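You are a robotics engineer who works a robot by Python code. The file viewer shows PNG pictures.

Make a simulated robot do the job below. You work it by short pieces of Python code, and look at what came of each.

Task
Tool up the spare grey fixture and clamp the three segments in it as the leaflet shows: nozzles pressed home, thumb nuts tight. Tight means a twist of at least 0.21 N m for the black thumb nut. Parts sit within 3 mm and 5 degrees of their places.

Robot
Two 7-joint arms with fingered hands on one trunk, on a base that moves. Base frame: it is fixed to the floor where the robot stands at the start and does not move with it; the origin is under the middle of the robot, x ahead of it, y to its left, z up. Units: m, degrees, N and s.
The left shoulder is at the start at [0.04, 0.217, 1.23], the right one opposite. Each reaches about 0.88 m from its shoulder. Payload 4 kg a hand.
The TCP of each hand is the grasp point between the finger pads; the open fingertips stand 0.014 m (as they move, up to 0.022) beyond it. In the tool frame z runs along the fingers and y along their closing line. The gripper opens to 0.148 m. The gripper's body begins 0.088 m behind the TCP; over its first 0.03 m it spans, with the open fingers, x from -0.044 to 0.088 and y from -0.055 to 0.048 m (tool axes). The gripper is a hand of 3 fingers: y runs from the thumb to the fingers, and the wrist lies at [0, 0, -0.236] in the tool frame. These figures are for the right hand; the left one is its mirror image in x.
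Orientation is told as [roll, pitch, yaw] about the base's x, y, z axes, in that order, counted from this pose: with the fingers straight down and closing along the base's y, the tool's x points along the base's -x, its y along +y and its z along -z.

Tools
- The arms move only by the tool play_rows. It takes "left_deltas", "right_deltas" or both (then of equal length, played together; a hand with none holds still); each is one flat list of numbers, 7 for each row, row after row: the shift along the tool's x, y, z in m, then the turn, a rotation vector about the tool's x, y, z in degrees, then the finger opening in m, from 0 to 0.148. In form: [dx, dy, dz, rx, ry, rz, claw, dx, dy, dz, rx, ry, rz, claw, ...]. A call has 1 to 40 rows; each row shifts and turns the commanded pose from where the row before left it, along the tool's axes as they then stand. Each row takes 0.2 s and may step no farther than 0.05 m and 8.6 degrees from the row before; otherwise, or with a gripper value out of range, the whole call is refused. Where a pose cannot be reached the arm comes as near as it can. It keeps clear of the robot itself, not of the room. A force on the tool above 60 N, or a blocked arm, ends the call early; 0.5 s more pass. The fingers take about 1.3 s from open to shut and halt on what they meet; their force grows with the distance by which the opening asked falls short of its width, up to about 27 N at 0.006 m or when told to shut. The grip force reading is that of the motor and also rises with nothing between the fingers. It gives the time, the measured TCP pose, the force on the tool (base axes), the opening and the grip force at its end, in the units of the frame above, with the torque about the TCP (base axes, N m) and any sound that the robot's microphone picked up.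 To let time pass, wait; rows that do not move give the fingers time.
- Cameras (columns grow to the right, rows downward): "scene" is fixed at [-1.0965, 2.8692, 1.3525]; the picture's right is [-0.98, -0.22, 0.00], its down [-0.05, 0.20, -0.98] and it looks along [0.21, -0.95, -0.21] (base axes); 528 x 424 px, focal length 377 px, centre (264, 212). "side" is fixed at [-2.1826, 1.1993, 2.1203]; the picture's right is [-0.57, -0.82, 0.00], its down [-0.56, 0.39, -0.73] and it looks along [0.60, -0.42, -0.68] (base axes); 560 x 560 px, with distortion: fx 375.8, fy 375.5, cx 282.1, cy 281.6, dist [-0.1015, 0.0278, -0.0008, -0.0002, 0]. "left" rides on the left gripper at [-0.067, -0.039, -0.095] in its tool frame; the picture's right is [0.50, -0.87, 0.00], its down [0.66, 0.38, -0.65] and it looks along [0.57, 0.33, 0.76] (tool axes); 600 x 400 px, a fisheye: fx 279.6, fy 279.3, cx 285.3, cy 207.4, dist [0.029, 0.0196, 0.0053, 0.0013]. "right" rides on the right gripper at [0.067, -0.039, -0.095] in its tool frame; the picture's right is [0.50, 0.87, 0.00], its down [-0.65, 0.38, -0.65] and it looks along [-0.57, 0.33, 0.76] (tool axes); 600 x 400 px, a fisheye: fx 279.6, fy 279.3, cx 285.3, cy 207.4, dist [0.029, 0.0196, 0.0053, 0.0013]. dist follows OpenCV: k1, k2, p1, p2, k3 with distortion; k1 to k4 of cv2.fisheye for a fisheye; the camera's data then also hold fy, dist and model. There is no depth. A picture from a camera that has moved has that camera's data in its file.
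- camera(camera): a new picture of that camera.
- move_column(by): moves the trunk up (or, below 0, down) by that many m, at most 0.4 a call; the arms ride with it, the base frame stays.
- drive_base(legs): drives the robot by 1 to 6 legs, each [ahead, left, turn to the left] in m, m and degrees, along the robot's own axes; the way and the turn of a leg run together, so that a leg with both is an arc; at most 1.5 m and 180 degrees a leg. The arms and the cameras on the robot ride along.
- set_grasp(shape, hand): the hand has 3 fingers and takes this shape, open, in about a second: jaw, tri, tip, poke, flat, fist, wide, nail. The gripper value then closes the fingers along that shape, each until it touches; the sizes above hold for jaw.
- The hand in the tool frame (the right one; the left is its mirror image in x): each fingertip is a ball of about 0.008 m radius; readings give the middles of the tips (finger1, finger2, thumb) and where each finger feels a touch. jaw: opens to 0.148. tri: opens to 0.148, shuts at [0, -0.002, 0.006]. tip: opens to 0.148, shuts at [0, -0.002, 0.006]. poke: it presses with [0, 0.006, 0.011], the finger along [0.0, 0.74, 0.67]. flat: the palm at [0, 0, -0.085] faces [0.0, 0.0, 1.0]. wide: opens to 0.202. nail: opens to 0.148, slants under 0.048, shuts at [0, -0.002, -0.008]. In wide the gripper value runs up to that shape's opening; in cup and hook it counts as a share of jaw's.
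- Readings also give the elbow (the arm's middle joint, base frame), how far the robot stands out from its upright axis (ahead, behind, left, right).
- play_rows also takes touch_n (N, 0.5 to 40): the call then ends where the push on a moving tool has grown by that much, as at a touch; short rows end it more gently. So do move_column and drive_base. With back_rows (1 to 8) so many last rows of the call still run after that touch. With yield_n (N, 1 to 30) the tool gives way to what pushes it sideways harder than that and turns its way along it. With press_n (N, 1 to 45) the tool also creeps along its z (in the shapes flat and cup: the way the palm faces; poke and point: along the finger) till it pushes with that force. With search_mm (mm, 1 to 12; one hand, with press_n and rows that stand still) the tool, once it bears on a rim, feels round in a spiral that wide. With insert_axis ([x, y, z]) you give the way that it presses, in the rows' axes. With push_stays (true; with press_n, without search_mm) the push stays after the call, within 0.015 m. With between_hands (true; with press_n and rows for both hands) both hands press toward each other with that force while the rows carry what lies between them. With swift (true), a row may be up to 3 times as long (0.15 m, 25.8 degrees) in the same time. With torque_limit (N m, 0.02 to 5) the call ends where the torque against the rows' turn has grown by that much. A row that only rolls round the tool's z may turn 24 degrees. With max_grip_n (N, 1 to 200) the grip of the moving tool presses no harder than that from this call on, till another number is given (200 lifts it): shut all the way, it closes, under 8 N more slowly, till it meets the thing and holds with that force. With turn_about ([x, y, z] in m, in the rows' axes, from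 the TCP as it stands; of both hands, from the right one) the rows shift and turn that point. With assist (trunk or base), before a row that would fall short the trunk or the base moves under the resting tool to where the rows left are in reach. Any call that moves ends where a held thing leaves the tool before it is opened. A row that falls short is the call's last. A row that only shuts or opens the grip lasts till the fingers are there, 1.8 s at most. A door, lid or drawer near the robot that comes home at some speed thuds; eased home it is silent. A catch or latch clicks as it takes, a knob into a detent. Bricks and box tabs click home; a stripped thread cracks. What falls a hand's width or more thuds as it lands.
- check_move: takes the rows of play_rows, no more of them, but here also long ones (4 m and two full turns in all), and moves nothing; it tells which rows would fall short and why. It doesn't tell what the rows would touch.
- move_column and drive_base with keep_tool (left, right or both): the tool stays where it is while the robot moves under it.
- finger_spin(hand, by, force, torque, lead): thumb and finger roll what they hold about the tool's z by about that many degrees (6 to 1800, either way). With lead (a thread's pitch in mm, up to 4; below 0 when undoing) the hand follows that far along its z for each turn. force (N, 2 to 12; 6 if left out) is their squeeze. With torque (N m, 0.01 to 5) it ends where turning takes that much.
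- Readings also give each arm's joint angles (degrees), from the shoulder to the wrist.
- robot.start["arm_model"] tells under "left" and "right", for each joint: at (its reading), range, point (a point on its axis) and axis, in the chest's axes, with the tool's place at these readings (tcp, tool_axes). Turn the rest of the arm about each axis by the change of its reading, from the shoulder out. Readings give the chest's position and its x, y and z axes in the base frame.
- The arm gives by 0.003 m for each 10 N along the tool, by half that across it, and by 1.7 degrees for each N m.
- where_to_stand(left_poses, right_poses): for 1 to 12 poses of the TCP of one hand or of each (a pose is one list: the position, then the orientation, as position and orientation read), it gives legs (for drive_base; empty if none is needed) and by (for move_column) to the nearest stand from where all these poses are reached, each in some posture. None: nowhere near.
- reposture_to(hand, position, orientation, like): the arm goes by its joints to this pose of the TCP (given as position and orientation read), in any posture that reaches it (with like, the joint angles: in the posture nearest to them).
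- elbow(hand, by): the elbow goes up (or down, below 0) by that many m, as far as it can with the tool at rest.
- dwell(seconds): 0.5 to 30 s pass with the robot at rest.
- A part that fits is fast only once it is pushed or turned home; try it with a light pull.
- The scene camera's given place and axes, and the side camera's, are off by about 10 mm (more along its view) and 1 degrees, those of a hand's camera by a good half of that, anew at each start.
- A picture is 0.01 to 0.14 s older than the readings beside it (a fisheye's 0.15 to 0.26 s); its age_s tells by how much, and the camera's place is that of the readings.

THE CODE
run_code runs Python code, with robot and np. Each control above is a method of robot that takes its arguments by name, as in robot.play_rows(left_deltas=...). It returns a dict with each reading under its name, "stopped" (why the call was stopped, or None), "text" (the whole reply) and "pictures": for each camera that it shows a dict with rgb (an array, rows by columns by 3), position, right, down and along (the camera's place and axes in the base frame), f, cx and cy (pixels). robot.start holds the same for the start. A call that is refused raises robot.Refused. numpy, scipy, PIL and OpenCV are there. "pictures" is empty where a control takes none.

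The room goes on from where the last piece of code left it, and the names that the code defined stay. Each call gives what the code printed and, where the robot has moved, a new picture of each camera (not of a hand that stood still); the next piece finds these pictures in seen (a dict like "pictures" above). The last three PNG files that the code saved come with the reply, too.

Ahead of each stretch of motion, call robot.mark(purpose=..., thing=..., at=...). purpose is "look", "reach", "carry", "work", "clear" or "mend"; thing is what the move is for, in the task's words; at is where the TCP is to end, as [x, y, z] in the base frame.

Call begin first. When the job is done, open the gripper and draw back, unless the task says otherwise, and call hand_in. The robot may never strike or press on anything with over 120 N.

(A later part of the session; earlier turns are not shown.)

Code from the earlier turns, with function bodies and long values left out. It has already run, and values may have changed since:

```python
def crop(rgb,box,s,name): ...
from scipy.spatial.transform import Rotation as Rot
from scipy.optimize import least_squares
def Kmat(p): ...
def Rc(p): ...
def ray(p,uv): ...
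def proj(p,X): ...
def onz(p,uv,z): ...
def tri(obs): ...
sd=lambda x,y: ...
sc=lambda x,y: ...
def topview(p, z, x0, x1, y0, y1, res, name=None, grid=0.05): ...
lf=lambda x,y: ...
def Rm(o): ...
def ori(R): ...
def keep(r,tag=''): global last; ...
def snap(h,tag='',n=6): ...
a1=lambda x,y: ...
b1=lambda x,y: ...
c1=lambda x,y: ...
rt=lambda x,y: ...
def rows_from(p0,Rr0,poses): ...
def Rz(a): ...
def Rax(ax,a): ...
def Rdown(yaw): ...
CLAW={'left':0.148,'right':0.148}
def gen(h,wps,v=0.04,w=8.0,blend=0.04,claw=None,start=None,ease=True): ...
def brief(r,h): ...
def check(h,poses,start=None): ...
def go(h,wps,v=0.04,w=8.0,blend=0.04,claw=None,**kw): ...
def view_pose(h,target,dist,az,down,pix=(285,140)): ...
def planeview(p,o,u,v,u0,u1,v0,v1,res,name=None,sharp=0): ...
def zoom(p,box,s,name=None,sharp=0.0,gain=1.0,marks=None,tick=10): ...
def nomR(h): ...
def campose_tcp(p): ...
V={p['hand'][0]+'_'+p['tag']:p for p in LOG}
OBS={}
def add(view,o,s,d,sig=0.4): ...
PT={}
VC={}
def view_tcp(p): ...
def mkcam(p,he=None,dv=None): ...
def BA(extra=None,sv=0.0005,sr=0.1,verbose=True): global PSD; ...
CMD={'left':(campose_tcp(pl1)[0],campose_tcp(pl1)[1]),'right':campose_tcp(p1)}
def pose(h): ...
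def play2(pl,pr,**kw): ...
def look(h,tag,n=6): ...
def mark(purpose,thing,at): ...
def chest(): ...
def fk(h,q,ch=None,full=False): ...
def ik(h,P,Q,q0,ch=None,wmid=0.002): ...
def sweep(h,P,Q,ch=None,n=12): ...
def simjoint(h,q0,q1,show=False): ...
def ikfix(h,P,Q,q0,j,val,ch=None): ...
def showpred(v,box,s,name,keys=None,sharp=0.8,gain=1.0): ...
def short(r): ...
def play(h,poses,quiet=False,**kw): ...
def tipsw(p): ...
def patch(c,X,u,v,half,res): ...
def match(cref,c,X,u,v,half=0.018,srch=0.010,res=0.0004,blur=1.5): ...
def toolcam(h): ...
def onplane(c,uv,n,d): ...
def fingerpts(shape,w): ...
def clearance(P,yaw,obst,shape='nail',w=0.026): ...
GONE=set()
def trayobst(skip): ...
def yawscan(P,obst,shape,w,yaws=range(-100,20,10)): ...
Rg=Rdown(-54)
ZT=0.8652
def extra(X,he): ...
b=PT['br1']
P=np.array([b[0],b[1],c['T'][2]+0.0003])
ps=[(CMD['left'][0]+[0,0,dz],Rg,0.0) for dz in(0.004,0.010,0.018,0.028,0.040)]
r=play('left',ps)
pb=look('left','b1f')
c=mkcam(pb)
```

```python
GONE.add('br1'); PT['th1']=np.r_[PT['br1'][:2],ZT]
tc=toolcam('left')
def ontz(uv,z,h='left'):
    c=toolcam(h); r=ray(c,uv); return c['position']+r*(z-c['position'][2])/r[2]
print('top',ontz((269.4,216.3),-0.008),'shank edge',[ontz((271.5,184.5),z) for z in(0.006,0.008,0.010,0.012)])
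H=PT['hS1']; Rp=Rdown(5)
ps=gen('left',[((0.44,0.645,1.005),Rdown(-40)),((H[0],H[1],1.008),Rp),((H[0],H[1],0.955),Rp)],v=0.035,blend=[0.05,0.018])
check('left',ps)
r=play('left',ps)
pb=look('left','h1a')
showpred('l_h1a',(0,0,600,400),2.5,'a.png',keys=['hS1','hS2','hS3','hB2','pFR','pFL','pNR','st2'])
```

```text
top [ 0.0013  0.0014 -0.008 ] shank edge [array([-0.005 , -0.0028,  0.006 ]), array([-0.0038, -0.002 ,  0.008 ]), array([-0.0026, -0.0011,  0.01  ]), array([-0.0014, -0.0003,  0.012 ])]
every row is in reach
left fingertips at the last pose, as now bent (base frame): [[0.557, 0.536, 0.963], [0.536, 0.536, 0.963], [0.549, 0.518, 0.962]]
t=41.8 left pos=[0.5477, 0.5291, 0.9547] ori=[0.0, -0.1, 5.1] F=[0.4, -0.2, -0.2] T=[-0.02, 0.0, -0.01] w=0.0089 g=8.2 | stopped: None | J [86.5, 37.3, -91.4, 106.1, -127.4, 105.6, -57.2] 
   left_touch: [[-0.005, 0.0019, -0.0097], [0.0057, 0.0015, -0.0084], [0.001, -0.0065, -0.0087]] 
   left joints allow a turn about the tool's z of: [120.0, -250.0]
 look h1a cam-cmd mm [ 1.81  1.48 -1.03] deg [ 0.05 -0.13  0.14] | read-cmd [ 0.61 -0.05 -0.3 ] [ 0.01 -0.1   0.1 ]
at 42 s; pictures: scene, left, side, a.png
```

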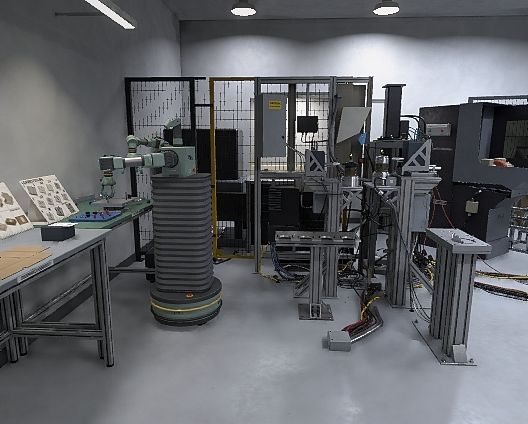

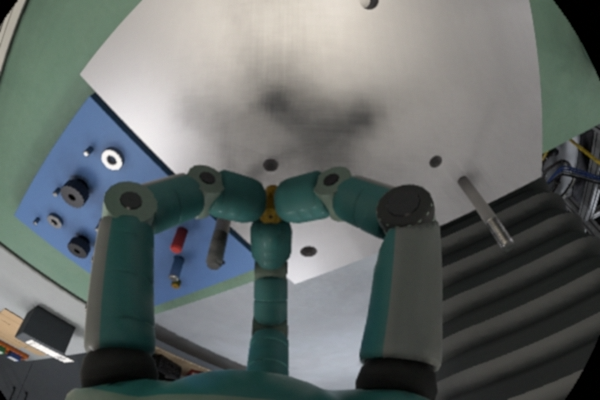

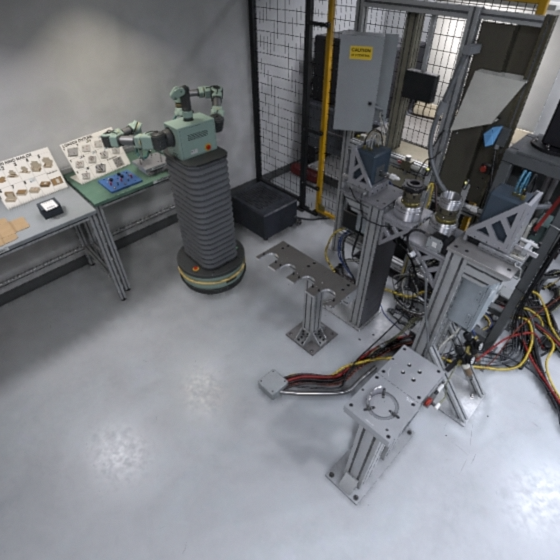

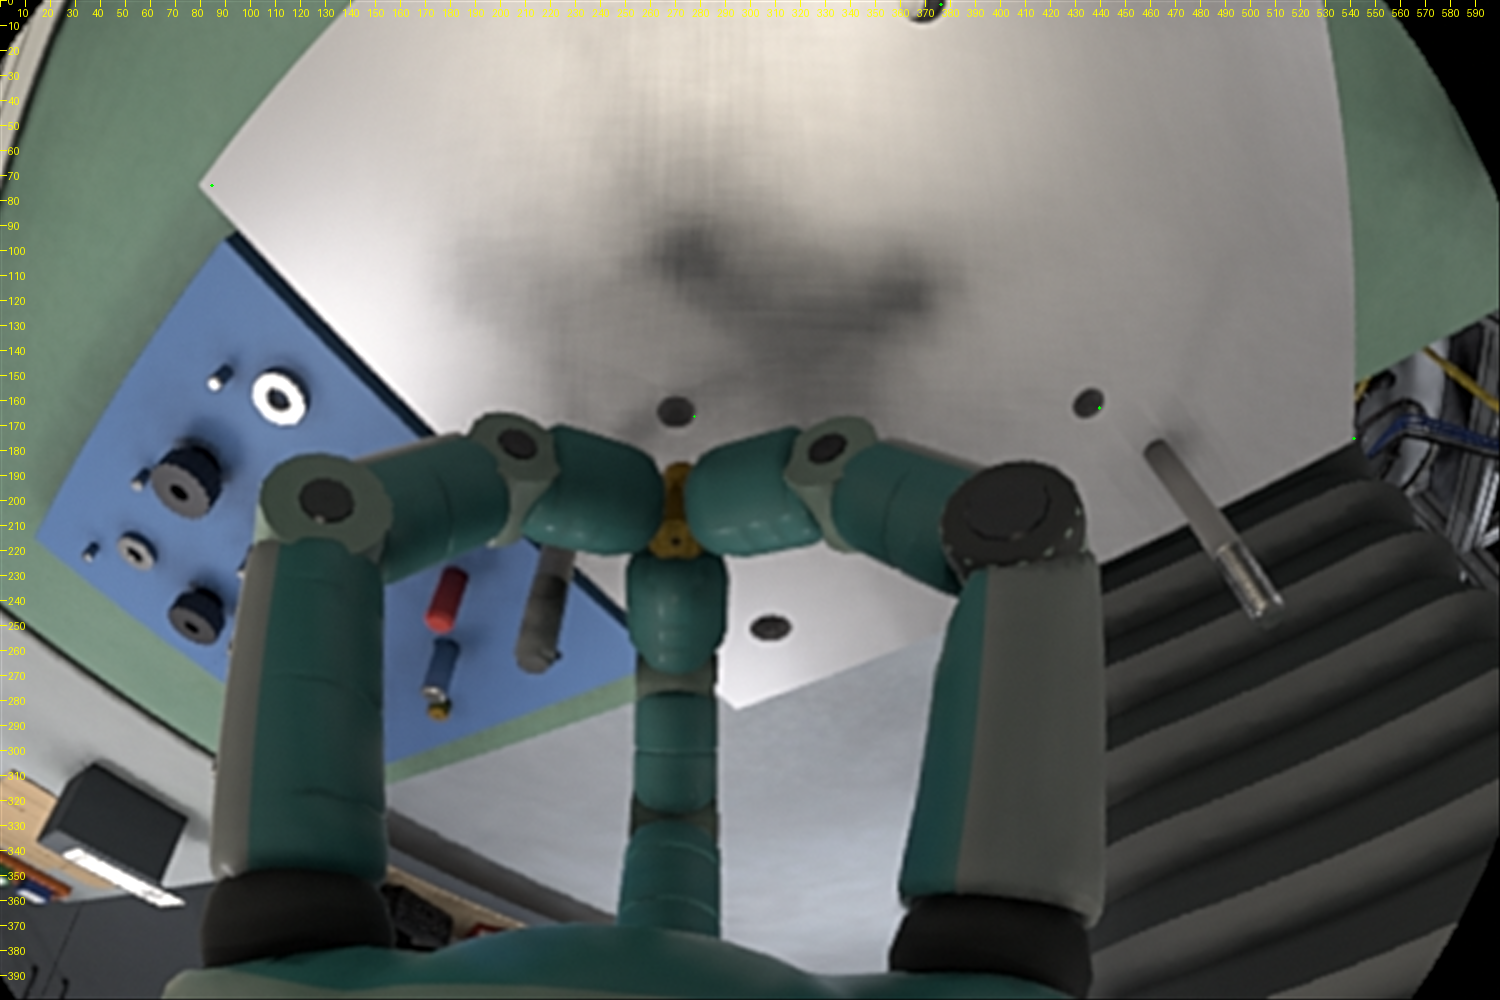

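```python
from scipy.ndimage import map_coordinates
def gray(p): 
    s=p.get('f32',p['rgb'].astype(np.float32)); return s@np.array([0.3,0.5,0.2])
def fitcircle(c,X0,r0,img=None,sign=1,span=0.45,n=48,ang=None,it=3):
    """edge-based circle fit on the horizontal plane through X0; sign=+1: brighter outside"""
    img=gray(c) if img is None else img; X=np.array(X0,float); r=r0
    a=np.linspace(0,2*np.pi,n,endpoint=False) if ang is None else np.radians(np.linspace(ang[0],ang[1],n))
    for k in range(it):
        rs=r*np.linspace(1-span,1+span,41); pts=[]; ws=[]
        for t in a:
            d=np.array([np.cos(t),np.sin(t),0]); uv=proj(c,X+rs[:,None]*d)
            if uv.min()<0.5 or uv[:,0].max()>598.5 or uv[:,1].max()>398.5: continue
            v=map_coordinates(img,[uv[:,1],uv[:,0]],order=3,prefilter=False); g=np.gradient(v)*sign
            if sign==0: g=np.abs(np.gradient(v))
            i=g.argmax(); gg=np.where(g>0.5*g[i],g-0.5*g[i],0)
            lo=i; hi=i
            while lo>0 and gg[lo-1]>0: lo-=1
            while hi<40 and gg[hi+1]>0: hi+=1
            if g[i]<=0: continue
            pts.append(X[:2]+d[:2]*(rs[lo:hi+1]@gg[lo:hi+1])/gg[lo:hi+1].sum()); ws.append(g[i])
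        pts=np.array(pts); ws=np.sqrt(np.array(ws)/np.max(ws))
        s=least_squares(lambda x:(np.linalg.norm(pts-x[:2],axis=1)-x[2])*ws,[X[0],X[1],r],loss='cauchy',f_scale=0.0002,x_scale=1e-3)
        X[:2]=s.x[:2]; r=s.x[2]
    return X,r,np.sqrt(np.mean(s.fun**2))
def addhole(v,k,uv0,z,r0,sig=0.25,**kw):
    c=mkcam(V[v]); X,r,e=fitcircle(c,onz(c,uv0,z),r0,**kw); uv=proj(c,X); OBS[(v,k)]=(uv,sig)
    print(v,k,np.round(uv,2),'d=%.1f mm'%(2000*r),'e=%.2f'%(e*1000),'moved %.1f px'%np.linalg.norm(uv-uv0)); return X
def view_tcp(p):
    if 'fused' in p: return p['fused']
    t,R=campose_tcp(p); ts=[t,p['tcp']]; Rs=[R,p['R']]; w=[1,1]
    if p.get('cmd') is not None and np.linalg.norm(p['cmd'][0]-t)<0.004 and np.linalg.norm(p['cmd'][0]-p['tcp'])>1e-6: ts.append(p['cmd'][0]); w.append(1.5)
    p['fused']=(np.average(ts,0,w),Rot.from_matrix(Rs).mean().as_matrix()); return p['fused']
VC.clear(); ZB=0.921
for k,uv,r0 in(('hS1',(270.2,164.6),.004),('hS3',(435.4,161),.004),('hB1',(308,251),.006)): addhole('l_h1a',k,uv,ZB,r0)
for v in('r_stand1','r_park','r_start'):
    for k,r0 in(('hS1',.004),('hS2',.004),('hS3',.004),('hB1',.006),('hB2',.006)):
        if (v,k) in OBS and not(v=='r_stand1' and k=='hS3'): addhole(v,k,OBS[(v,k)][0],ZB,r0,span=0.7)
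add('l_h1a',(0,0),2.5,dict(pFL=(199,185),pNL=(737,710),pNR=(1354,443),tFL=(34,540),tFR=(226,240),wa2=(279,398),nu2=(179,492),nu3=(189,623),wa3=(135,552),pg2=(215,383),pg5=(138,485),pg3=(89,556),rd2=(440,623),st3=(1267,610),st1=(535,660)),0.6)
addhole('l_b1f','th1',(275.3,159.3),ZT,0.0043)
OBS.pop(('l_b1f','th1'))
BA(extra,sv=0.0006)
for k in ('br2','br3','hS1','hS2','hS3','hB1','hB2','st1','st2','st3','pNL','pNR','pFL','pFR'): print(k,PT[k],np.round(PSD[k]*1000,1))
c=mkcam(V['l_h1a']); print('hole in tool',c['RT'].T@(PT['hS1']-c['T']),c['T'])
```

```text
l_h1a hS1 [270.19 164.67] d=8.4 mm e=0.06 moved 0.1 px
l_h1a hS3 [435.27 161.23] d=8.3 mm e=0.04 moved 0.3 px
l_h1a hB1 [308.11 251.19] d=11.9 mm e=0.07 moved 0.2 px
r_stand1 hS1 [315.46 176.89] d=7.3 mm e=0.12 moved 0.3 px
r_stand1 hS2 [244.28 177.21] d=7.4 mm e=0.12 moved 0.2 px
r_stand1 hB1 [360.42 141.25] d=11.8 mm e=0.32 moved 0.1 px
r_stand1 hB2 [205.89 177.8 ] d=11.6 mm e=0.12 moved 0.3 px
r_park hS1 [439.54 236.45] d=7.1 mm e=0.17 moved 0.2 px
r_park hS2 [387.19 233.43] d=7.1 mm e=0.12 moved 0.1 px
r_park hS3 [437.61 193.23] d=7.1 mm e=0.10 moved 0.1 px
r_park hB2 [353.46 231.05] d=11.0 mm e=0.09 moved 0.2 px
r_start hS2 [390.37 278.19] d=7.6 mm e=0.38 moved 0.2 px
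r_start hS3 [420.57 249.16] d=7.3 mm e=0.22 moved 0.3 px
r_start hB2 [364.82 281.36] d=10.6 mm e=0.20 moved 0.4 px
l_b1f th1 [275.3  159.38] d=9.0 mm e=0.04 moved 0.1 px
left mm [-3.3086 -9.3689 -5.6266] +- [0.5706 0.5232 0.6525] deg [-0.4763  0.1854 -0.7439] +- [0.0863 0.0838 0.1205]
right mm [ 0.7458  1.6958 -4.5145] +- [1.3065 1.2358 1.3484] deg [-0.0337 -0.2216 -0.4693] +- [0.1222 0.1337 0.1333]
l_b1a 31 rms 0.24 worst tFL 0.7 [ 0.2 -0.2  0.7] [ 0.07 -0.03 -0.01]
l_b1b 29 rms 0.26 worst nu3 0.5 [-0.4  1.  -0.1] [0.03 0.07 0.07]
l_b1c 16 rms 0.35 worst nu2 0.7 [-0.4 -0.1 -0.3] [-0.03 -0.01  0.05]
l_b1d 14 rms 0.27 worst rd1 0.6 [ 0.2 -0.2  0.3] [ 0.   -0.06  0.02]
l_b1e 10 rms 0.32 worst nu2 0.6 [ 0.4 -0.1 -0.1] [-0.03 -0.02 -0.01]
l_h1a 18 rms 11.27 worst rd2 47.8 [-0.1 -0.5 -0.2] [ 0.01  0.06 -0.08]
l_leaf1 12 rms 0.06 worst L9 0.1 [-0.5 -0.1 -0. ] [-0.02  0.04  0.01]
l_start 4 rms 0.57 worst br3 0.9 [0.3 0.1 0.3] [ 0.06 -0.08 -0.01]
l_tray1 28 rms 0.21 worst nu3 0.5 [ 0.2  0.2 -0.6] [ 0.03  0.04 -0.03]
r_park 18 rms 0.34 worst pNR 1.2 [ 0.1 -0.5  0.5] [ 0.02 -0.04 -0.11]
r_stand1 49 rms 0.27 worst tFL 0.6 [-0.2  0.4 -0.6] [-0.13  0.02  0.07]
r_start 16 rms 0.56 worst tNL 1.3 [0.2 0.1 0.2] [0.11 0.01 0.05]
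br2 [0.4143 0.7342 0.8738] [0.6 0.6 0.6]
br3 [0.4017 0.8131 0.8736] [0.7 0.8 0.7]
hS1 [0.5476 0.5308 0.9201] [0.5 0.6 0.8]
hS2 [0.6101 0.453  0.9203] [0.7 0.8 1. ]
hS3 [0.5117 0.4375 0.9202] [0.6 0.7 0.8]
hB1 [0.4677 0.5385 0.9201] [0.6 0.6 0.8]
hB2 [0.6453 0.4094 0.9199] [0.8 0.8 1.1]
st1 [0.5426 0.5593 0.9784] [0.7 0.7 0.9]
st2 [0.6383 0.4434 0.9773] [1.  1.  1.2]
st3 [0.4898 0.4194 0.9777] [0.8 0.8 0.9]
pNL [0.4312 0.565  0.9209] [0.7 0.8 1. ]
pNR [0.4665 0.3491 0.9217] [0.8 0.9 1. ]
pFL [0.6473 0.5988 0.9201] [0.7 1.3 1.5]
pFR [0.6815 0.3825 0.9198] [1.2 1.1 1.5]
hole in tool [-0.      0.0017  0.0343] [0.5477 0.5291 0.9545]
at 42 s; pictures: none, as the robot has not moved
```

```python
OBS.pop(('l_h1a','rd2')); BA(extra,sv=0.0006,verbose=False); ZB=0.920
def rebase(h,v):
    c=mkcam(V[v]); CMD[h]=(c['T'].copy(),CMD[h][1]); return c
def seenat(v,k,z):
    return onz(mkcam(V[v]),OBS[(v,k)][0],z)
c=rebase('left','l_h1a'); H=seenat('l_h1a','hS1',ZB); print(H,PT['hS1'],c['T'])
mark('work','brass button',(H[0],H[1],0.921))
go('left',[((H[0],H[1],0.936),Rp)],v=0.012,quiet=True)
r=go('left',[((H[0],H[1],0.9185),Rp)],v=0.002,touch_n=3)
pb=look('left','h1b'); c=mkcam(pb)
zoom(pb,(200,130,340,270),8,'a.png',0.5,gain=1.3,marks=[proj(c,c['T']),proj(c,H)])
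```

```text
[0.5476 0.5309 0.92  ] [0.5476 0.5308 0.9201] [0.5477 0.5291 0.9543]
t=44.9 left pos=[0.5478, 0.5314, 0.9259] ori=[0.0, -0.1, 5.1] F=[0.6, -0.5, 0.8] T=[-0.03, 0.03, 0.0] w=0.0090 g=8.0 | stopped: stopped in row 8 (left hand): the force on the tool changed by as much as was asked; the commanded pose now lies on the row's line, as far along as the tool got | J [83.5, 37.2, -92.4, 105.2, -129.1, 102.7, -56.4] 
   left_touch: [[-0.0049, 0.0021, -0.009], [0.0059, 0.0019, -0.0093], [0.0009, -0.0059, -0.0083]] 
   left joints allow a turn about the tool's z of: [120.0, -250.0] 
   stopped in row 8 (left hand): the force on the tool changed by as much as was asked; the commanded pose now lies on the row's line, as far along as the tool got
 look h1b cam-cmd mm [0.93 0.51 1.35] deg [ 0.04  0.03 -0.03] | read-cmd [0. 0. 0.] [0. 0. 0.]
at 45 s; pictures: scene, left, side, a.png
```

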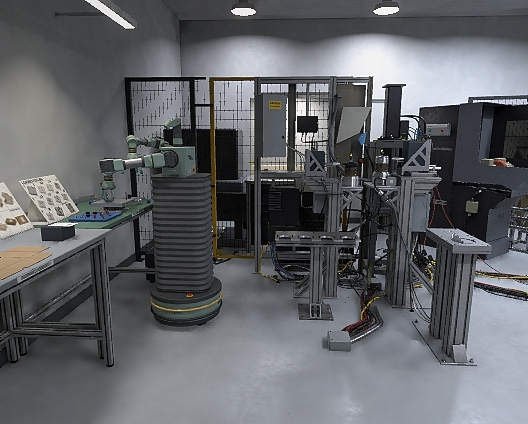

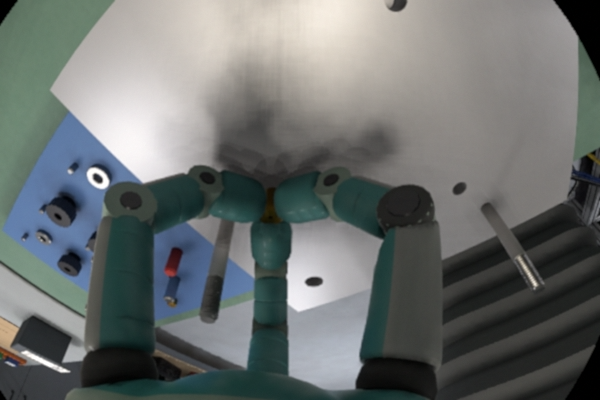

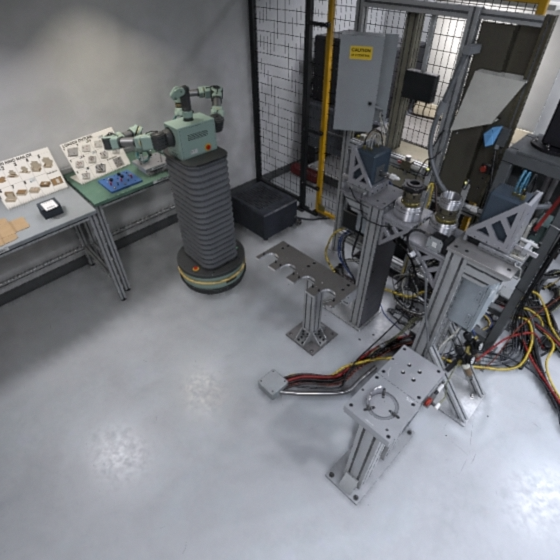

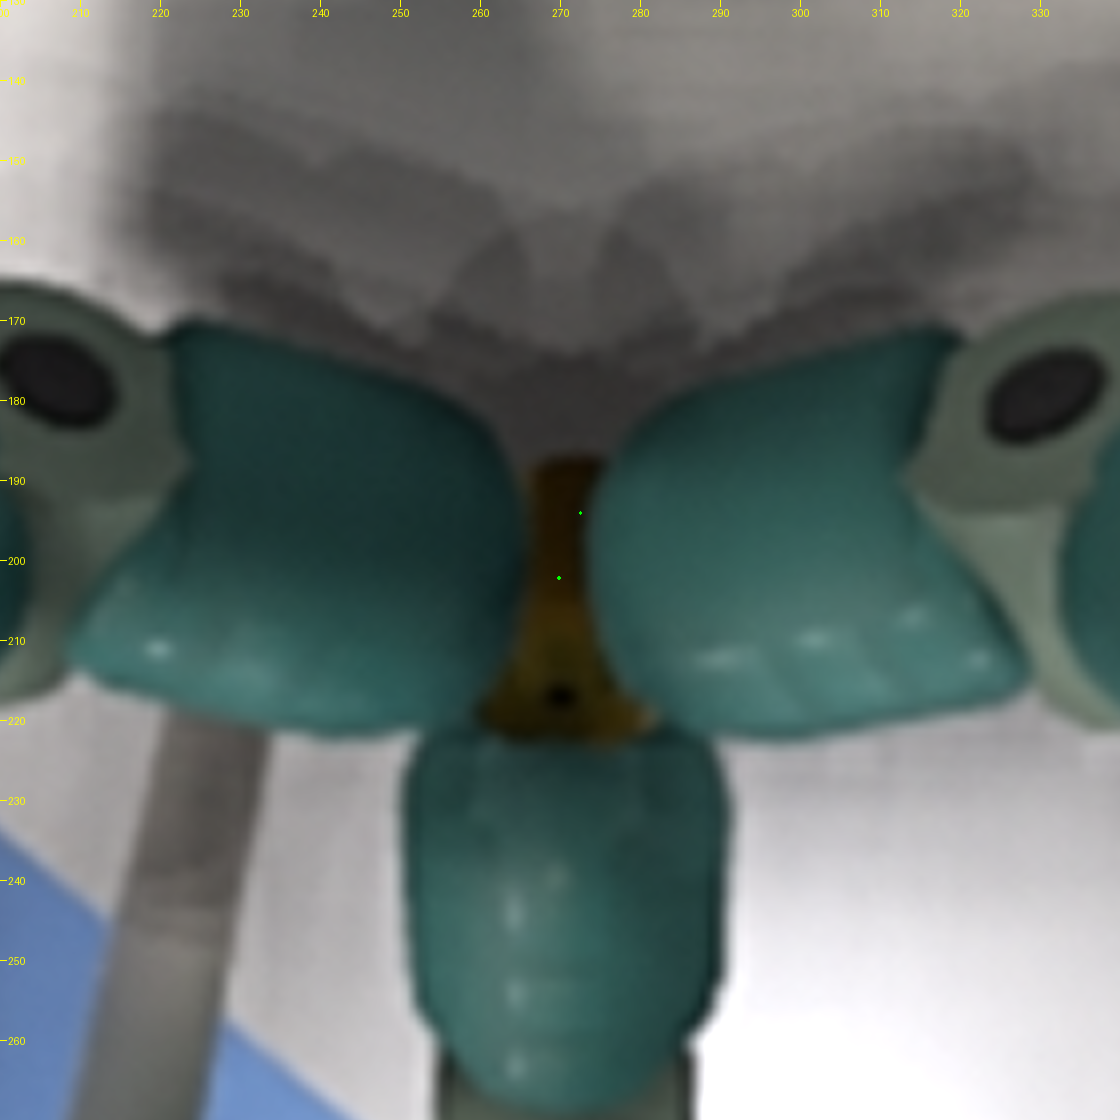

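```python
def still(h,n,claw=None,quiet=False,**kw):
    P,R=CMD[h]; c=CLAW[h] if claw is None else claw
    r=keep(robot.play_rows(**{h+'_deltas':[0,0,0,0,0,0,float(c)]*n},**kw)); CLAW[h]=c
    if 'press_n' in kw or 'yield_n' in kw:
        q=np.array(r[h+'_position'])
        if 'search_mm' in kw or 'yield_n' in kw: CMD[h]=(q,R)
        else: CMD[h]=(P+R[:,2]*((q-P)@R[:,2]),R)
    if not quiet: brief(r,h)
    return r
CMD['left']=(np.array([H[0],H[1],0.9257]),Rp)
r=still('left',6,press_n=6); print(r['left_fingertips'])
pb=look('left','h1c'); c=mkcam(pb)
zoom(pb,(200,130,340,270),8,'a.png',0.5,gain=1.5,marks=[proj(c,c['T']),proj(c,H)])
```

```text
t=46.2 left pos=[0.5481, 0.5312, 0.9249] ori=[0.0, -0.4, 5.1] F=[0.2, -0.1, 3.9] T=[0.0, 0.01, -0.01] w=0.0091 g=8.2 | stopped: None | J [83.2, 37.2, -92.4, 105.1, -129.3, 102.4, -56.4] 
   left_mean force: [0.01, 0.25, 3.14] 
   left_touch: [[-0.0052, 0.0019, -0.0094], [0.0062, 0.0018, -0.0089], [0.0014, -0.0064, -0.0084]] 
   left joints allow a turn about the tool's z of: [120.0, -250.0]
[[-0.0098, 0.0049, -0.0085], [0.0099, 0.0062, -0.009], [-0.0001, -0.0117, -0.009]]
 look h1c cam-cmd mm [ 0.29  1.08 -1.06] deg [ 0.04 -0.15  0.02] | read-cmd [0.5  0.33 0.  ] [ 0.04 -0.4   0.1 ]
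at 46 s; pictures: scene, side, a.png
```

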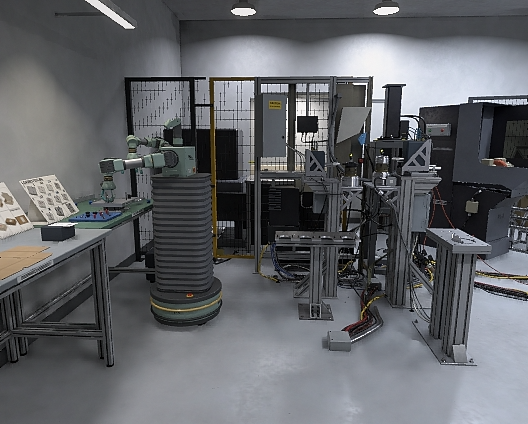

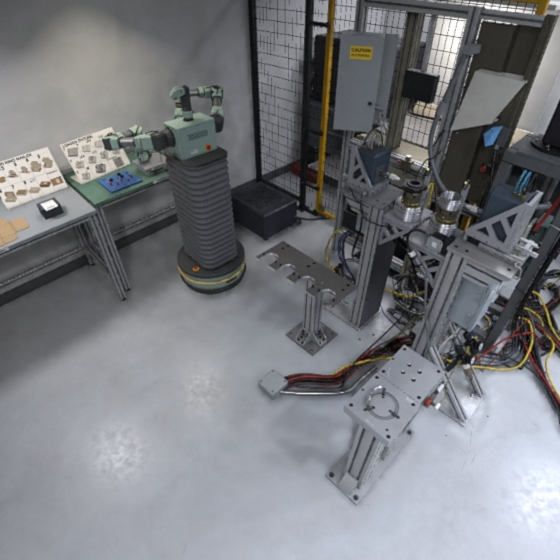

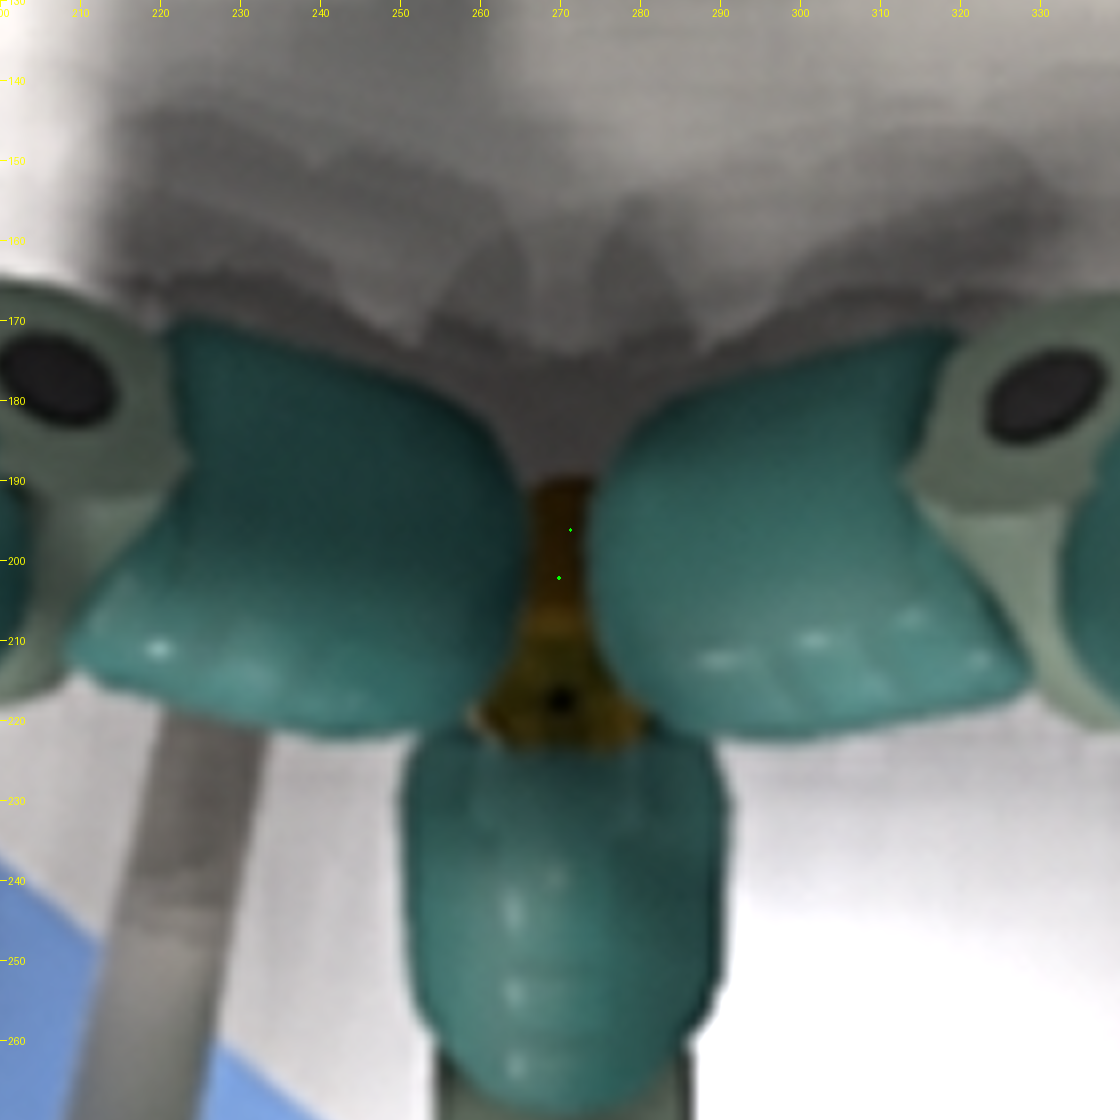

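```python
r=still('left',10,press_n=10); print(r['left_fingertips'])
pb=look('left','h1d'); c=mkcam(pb)
zoom(pb,(200,130,340,270),8,'a.png',0.5,gain=1.5,marks=[proj(c,c['T']),proj(c,H)])
```

```text
t=48.5 left pos=[0.5482, 0.5316, 0.9202] ori=[-0.1, -0.4, 5.1] F=[-0.1, 0.8, 9.7] T=[0.0, 0.03, 0.01] w=0.0101 g=7.4 | stopped: None | J [82.8, 37.1, -92.5, 104.9, -129.5, 102.0, -56.2] 
   left_mean force: [0.09, -0.05, 7.7] 
   left_touch: [[-0.0047, 0.0017, -0.0102], [0.0061, 0.0017, -0.0098], [0.0008, -0.0064, -0.0091]] 
   left joints allow a turn about the tool's z of: [120.0, -250.0]
[[-0.0105, 0.0052, -0.0097], [0.0095, 0.0053, -0.0099], [-0.0001, -0.0117, -0.009]]
 look h1d cam-cmd mm [ 2.34 -0.11  1.01] deg [-0.02 -0.48  0.18] | read-cmd [0.6  0.73 0.  ] [-0.06 -0.41  0.1 ]
at 48 s; pictures: scene, left, side, a.png
```

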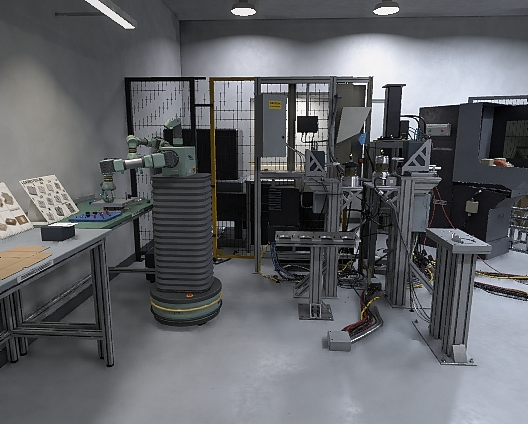

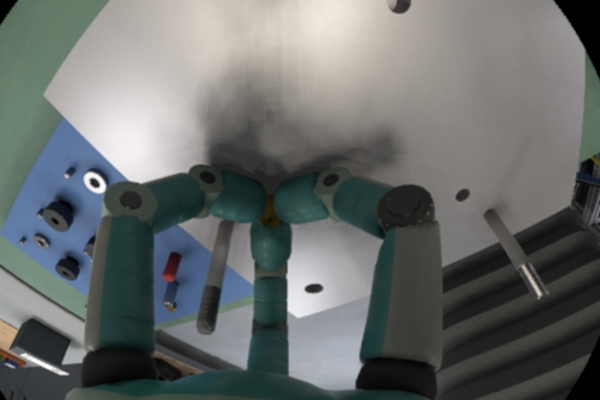

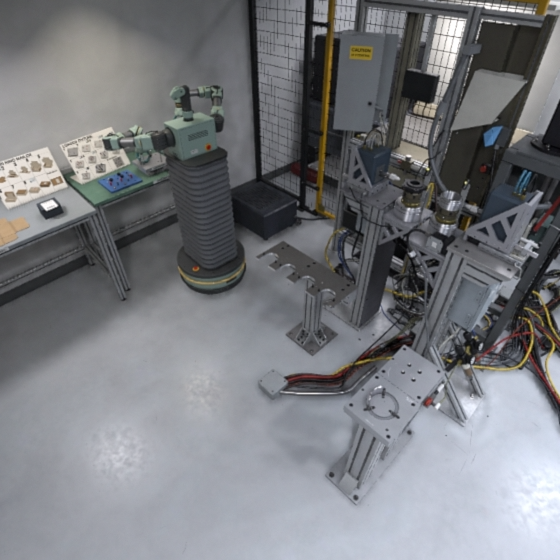

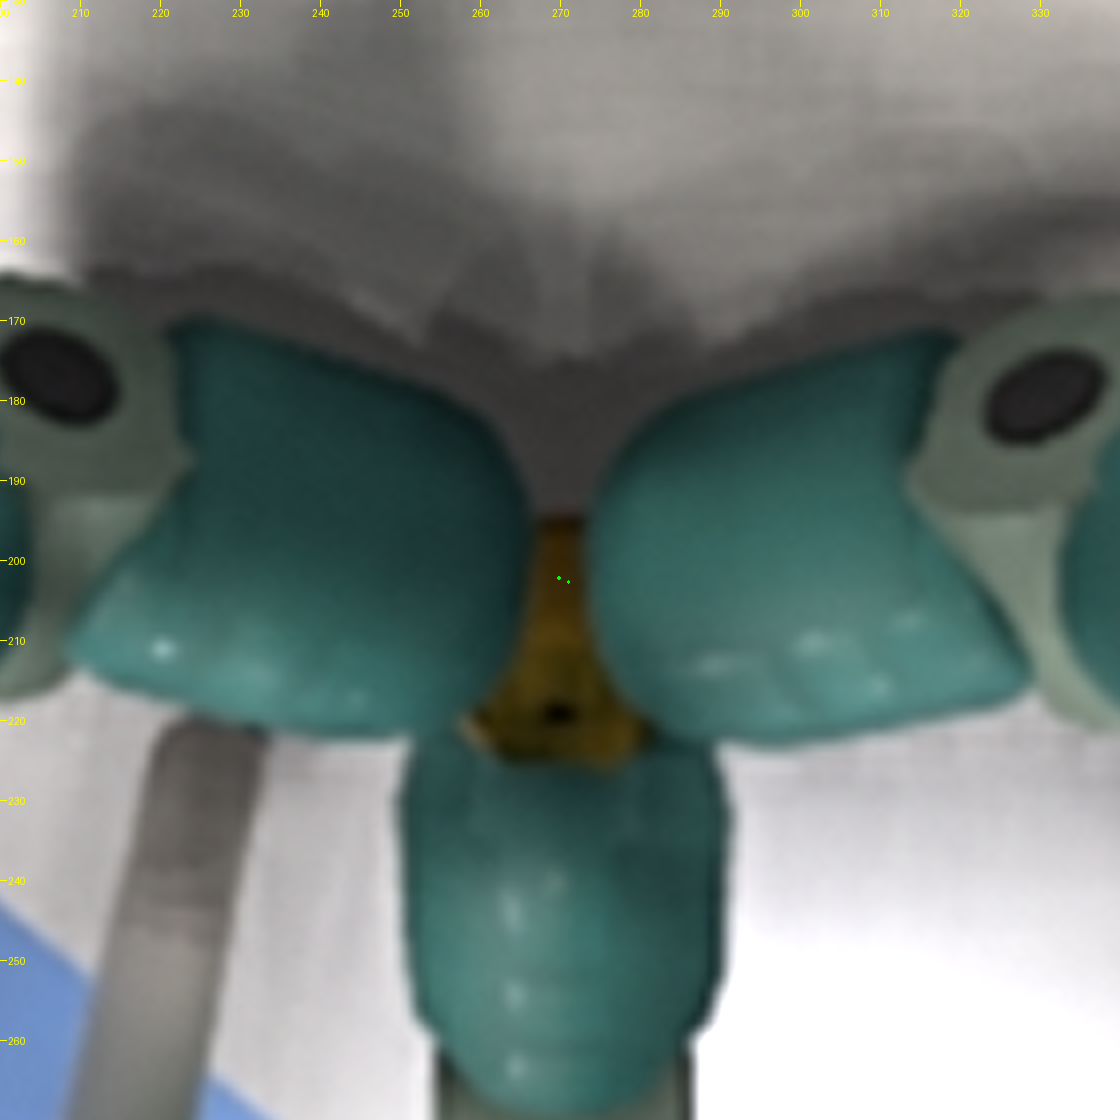

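```python
tc=toolcam('left'); caz=np.array([-0.8275,-0.5614,0]); caz=np.r_[tc['position'][:2],0]; caz/=np.linalg.norm(caz)
for z in(-0.014,-0.012,-0.010,-0.008,-0.004,-0.002,0,0.002,0.004,0.006,0.008,0.01):
    print(z,'axis',np.round(proj(tc,[0,0,z]),1),'r4',np.round(proj(tc,caz*0.004+[0,0,z]),1),'r6',np.round(proj(tc,caz*0.006+[0,0,z]),1))
for v in('l_h1b','l_h1c','l_h1d'):
    c=mkcam(V[v])
    for k,r0 in(('hS3',.0042),('hB1',.006)): addhole(v,k,proj(c,PT[k]),ZB,r0,span=0.8)
    for k in('pFL','pNL'): print(k,proj(c,PT[k]))
BA(extra,sv=0.0006,verbose=False)
for v,uv in(('l_h1b',(270.1,217)),('l_h1c',(270.1,217.5)),('l_h1d',(269.9,219.2))):
    c=mkcam(V[v]); d=ray(c,uv); t=((PT['hS1']-c['position'])[:2]@d[:2])/(d[:2]@d[:2]); print(v,c['T'],'top',c['position']+t*d)
```

```text
-0.014 axis [268.4 223. ] r4 [268.9 216.3] r6 [269.1 212.8]
-0.012 axis [268.6 219.8] r4 [269.1 213.1] r6 [269.3 209.7]
-0.01 axis [268.8 216.7] r4 [269.3 210.1] r6 [269.6 206.6]
-0.008 axis [269.  213.7] r4 [269.5 207. ] r6 [269.8 203.6]
-0.004 axis [269.5 207.9] r4 [270.  201.2] r6 [270.2 197.8]
-0.002 axis [269.7 205. ] r4 [270.2 198.4] r6 [270.4 195. ]
0 axis [269.9 202.3] r4 [270.4 195.7] r6 [270.6 192.3]
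0.002 axis [270.1 199.6] r4 [270.6 193. ] r6 [270.8 189.6]
0.004 axis [270.3 196.9] r4 [270.8 190.4] r6 [271.  187.1]
0.006 axis [270.5 194.4] r4 [270.9 187.9] r6 [271.2 184.5]
0.008 axis [270.6 191.8] r4 [271.1 185.4] r6 [271.4 182.1]
0.01 axis [270.8 189.4] r4 [271.3 182.9] r6 [271.6 179.6]
l_h1b hS3 [459.09 188.15] d=8.4 mm e=0.03 moved 0.5 px
l_h1b hB1 [313.61 281.35] d=11.9 mm e=0.10 moved 0.2 px
pFL [49.9227 89.8055]
pNL [297.9475 312.3568]
l_h1c hS3 [460.58 190.53] d=8.3 mm e=0.04 moved 0.2 px
l_h1c hB1 [313.56 284.14] d=12.0 mm e=0.06 moved 0.3 px
pFL [46.7585 90.8533]
pNL [297.4187 314.792 ]
l_h1d hS3 [462.34 194.75] d=8.2 mm e=0.04 moved 2.0 px
l_h1d hB1 [313.48 288.29] d=11.8 mm e=0.15 moved 1.6 px
pFL [41.8722 94.9061]
pNL [297.3339 320.1476]
l_h1b [0.5481 0.5316 0.9264] top [0.5479 0.5311 0.9366]
l_h1c [0.548  0.5314 0.9243] top [0.5477 0.5309 0.9349]
l_h1d [0.5483 0.5311 0.9214] top [0.5477 0.5308 0.9326]
at 48 s; pictures: none, as the robot has not moved
```

```python
r=still('left',10,press_n=16,max_grip_n=16); print(r['left_fingertips'])
pb=look('left','h1e'); c=mkcam(pb)
for k,r0 in(('hS3',.0042),('hB1',.006)): addhole('l_h1e',k,proj(c,PT[k]),ZB,r0,span=0.8)
BA(extra,sv=0.0006,verbose=False); c=mkcam(pb); print(c['T'])
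zoom(pb,(200,130,340,270),8,'a.png',0.5,gain=1.5,marks=[proj(c,c['T']),proj(c,H)])
```

```text
t=50.6 left pos=[0.5483, 0.5297, 0.9173] ori=[-0.2, -0.4, 5.2] F=[-0.2, 0.2, 15.5] T=[-0.11, 0.01, 0.03] w=0.0109 g=16.0 | stopped: None | J [82.3, 37.1, -92.5, 104.7, -129.7, 101.5, -56.2] 
   left_mean force: [-0.15, 0.24, 13.48] 
   left_touch: [[-0.0052, 0.0022, -0.0103], [0.0058, 0.0036, -0.0098], [0.0008, -0.0081, -0.0082]] 
   left joints allow a turn about the tool's z of: [130.0, -250.0]
[[-0.0085, 0.0041, -0.0094], [0.0095, 0.0053, -0.0099], [-0.0003, -0.0106, -0.0093]]
 look h1e cam-cmd mm [ 1.07 -0.92  0.57] deg [-0.12 -0.38  0.22] | read-cmd [ 0.7  -1.17  0.  ] [-0.16 -0.42  0.2 ]
l_h1e hS3 [464.21 198.98] d=8.3 mm e=0.03 moved 0.7 px
l_h1e hB1 [313.06 293.08] d=11.9 mm e=0.06 moved 0.8 px
[0.5482 0.5305 0.9177]
at 51 s; pictures: scene, left, side, a.png
```

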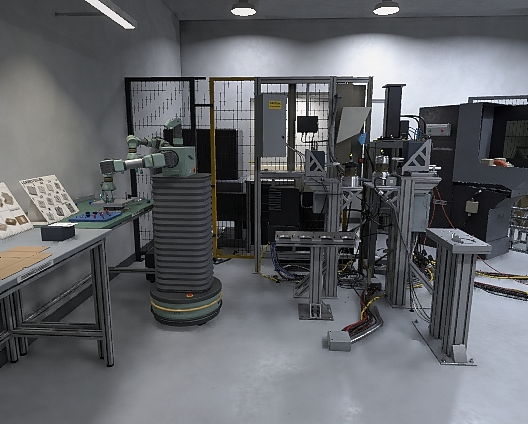

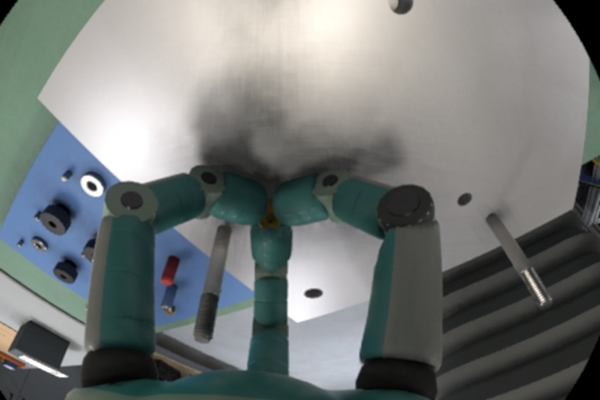

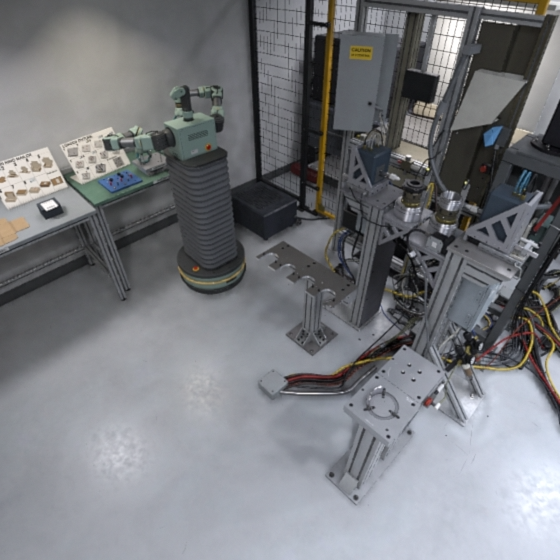

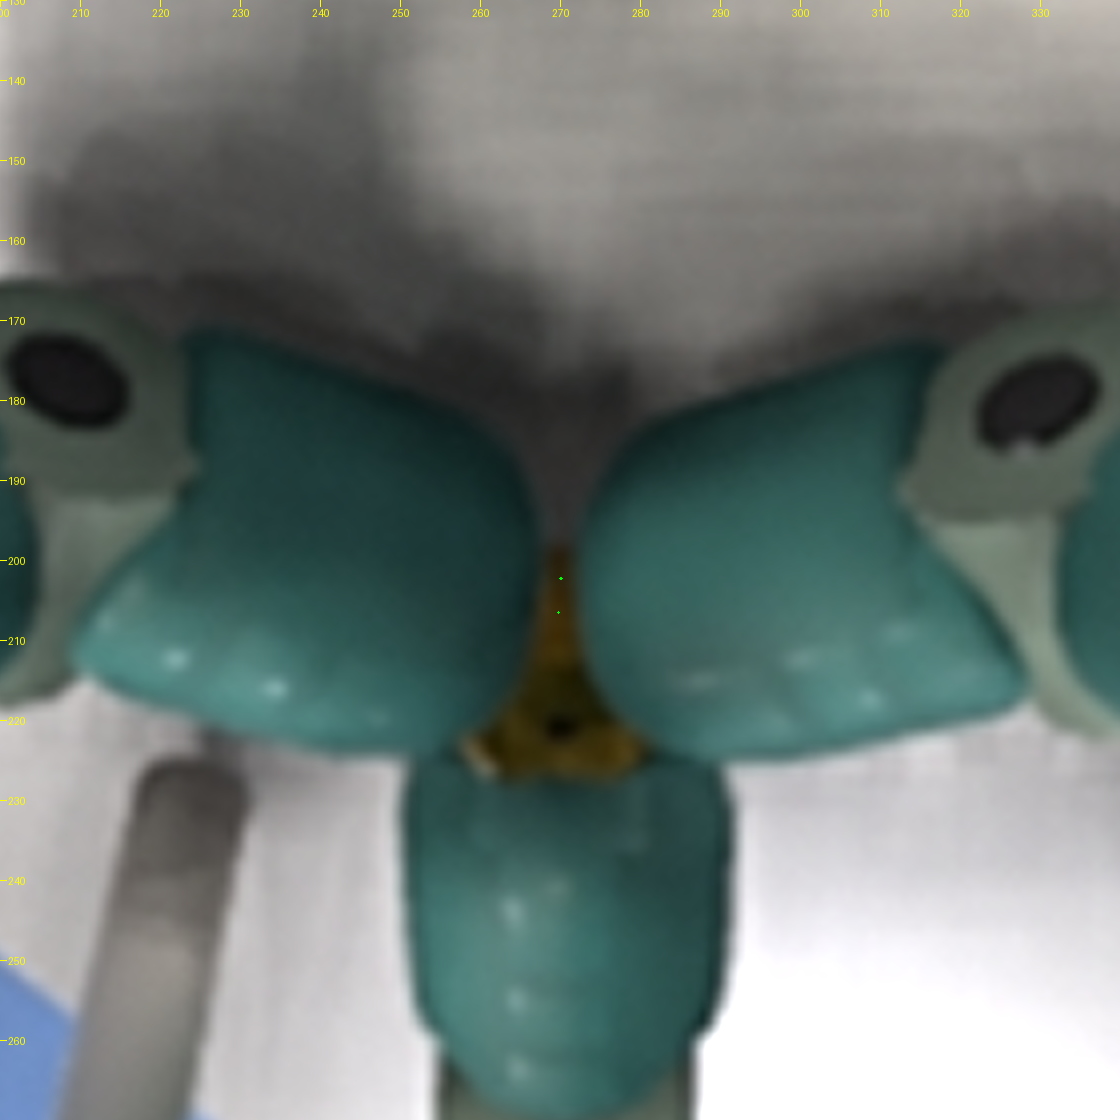

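```python
CMD['left']=(np.array([H[0],H[1],0.9177]),Rp)
play('left',[(np.array([H[0],H[1],0.921]),Rp,0.018),(np.array([H[0],H[1],0.927]),Rp,0.018),(np.array([H[0],H[1],0.935]),Rp,0.018)])
pb=look('left','h1f'); c=mkcam(pb)
zoom(pb,(200,130,340,270),8,'a.png',0.5,gain=1.5,marks=[proj(c,c['T']),proj(c,H),proj(c,H+[0,0,0.009])])
r=still('left',1,claw=0.0,max_grip_n=20); print(r['left_fingertips'])
r=still('left',8,press_n=25); print(r['left_fingertips'])
pb=look('left','h1g')
```

```text
t=51.8 left pos=[0.5478, 0.532, 0.9274] ori=[0.0, -0.1, 5.2] F=[0.5, 0.4, -0.2] T=[0.01, 0.02, 0.01] w=0.0172 g=0.0 | stopped: None | J [83.7, 37.2, -92.5, 105.3, -128.9, 102.6, -56.4] 
   left joints allow a turn about the tool's z of: [120.0, -250.0]
 look h1f cam-cmd mm [ 0.86  0.41 -8.03] deg [-0.03 -0.17  0.15] | read-cmd [ 0.2   1.13 -7.6 ] [ 0.01 -0.1   0.2 ]
t=52.9 left pos=[0.5479, 0.5298, 0.9282] ori=[0.0, -0.1, 5.2] F=[-0.1, -0.6, 1.3] T=[-0.02, 0.02, 0.01] w=0.0043 g=19.5 | stopped: None | J [83.8, 37.2, -92.5, 105.2, -128.8, 102.7, -56.4] 
   left_mean force: [-0.39, -0.59, 0.95] 
   left_touch: [[-0.0039, 0.0028, 0.0], [0.0058, 0.0032, -0.0002], [0.0012, -0.0068, 0.0002]] 
   left joints allow a turn about the tool's z of: [120.0, -250.0]
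[[-0.0085, 0.005, -0.0076], [0.0099, 0.0062, -0.0064], [0.0002, -0.011, -0.0079]]
t=54.7 left pos=[0.5472, 0.5306, 0.9251] ori=[-0.1, -0.5, 5.2] F=[-4.3, 0.1, 25.3] T=[0.04, 0.06, -0.02] w=0.0064 g=19.7 | stopped: None | J [83.3, 37.0, -92.6, 104.6, -129.1, 102.0, -56.4] 
   left_mean force: [-2.62, -0.43, 19.11] 
   left_touch: [[-0.0037, 0.0042, -0.0011], [0.0057, 0.0041, -0.0005], [0.0012, -0.0053, -0.0022]] 
   left joints allow a turn about the tool's z of: [120.0, -250.0] 
   heard: snap
[[-0.0091, 0.0055, -0.0089], [0.0096, 0.0064, -0.0092], [-0.0001, -0.0103, -0.0089]]
 look h1g cam-cmd mm [ 1.24  0.14 -0.93] deg [-0.08 -0.4   0.14] | read-cmd [-0.4  -0.27  0.  ] [-0.06 -0.51  0.2 ]
at 55 s; pictures: scene, left, side, a.png
```

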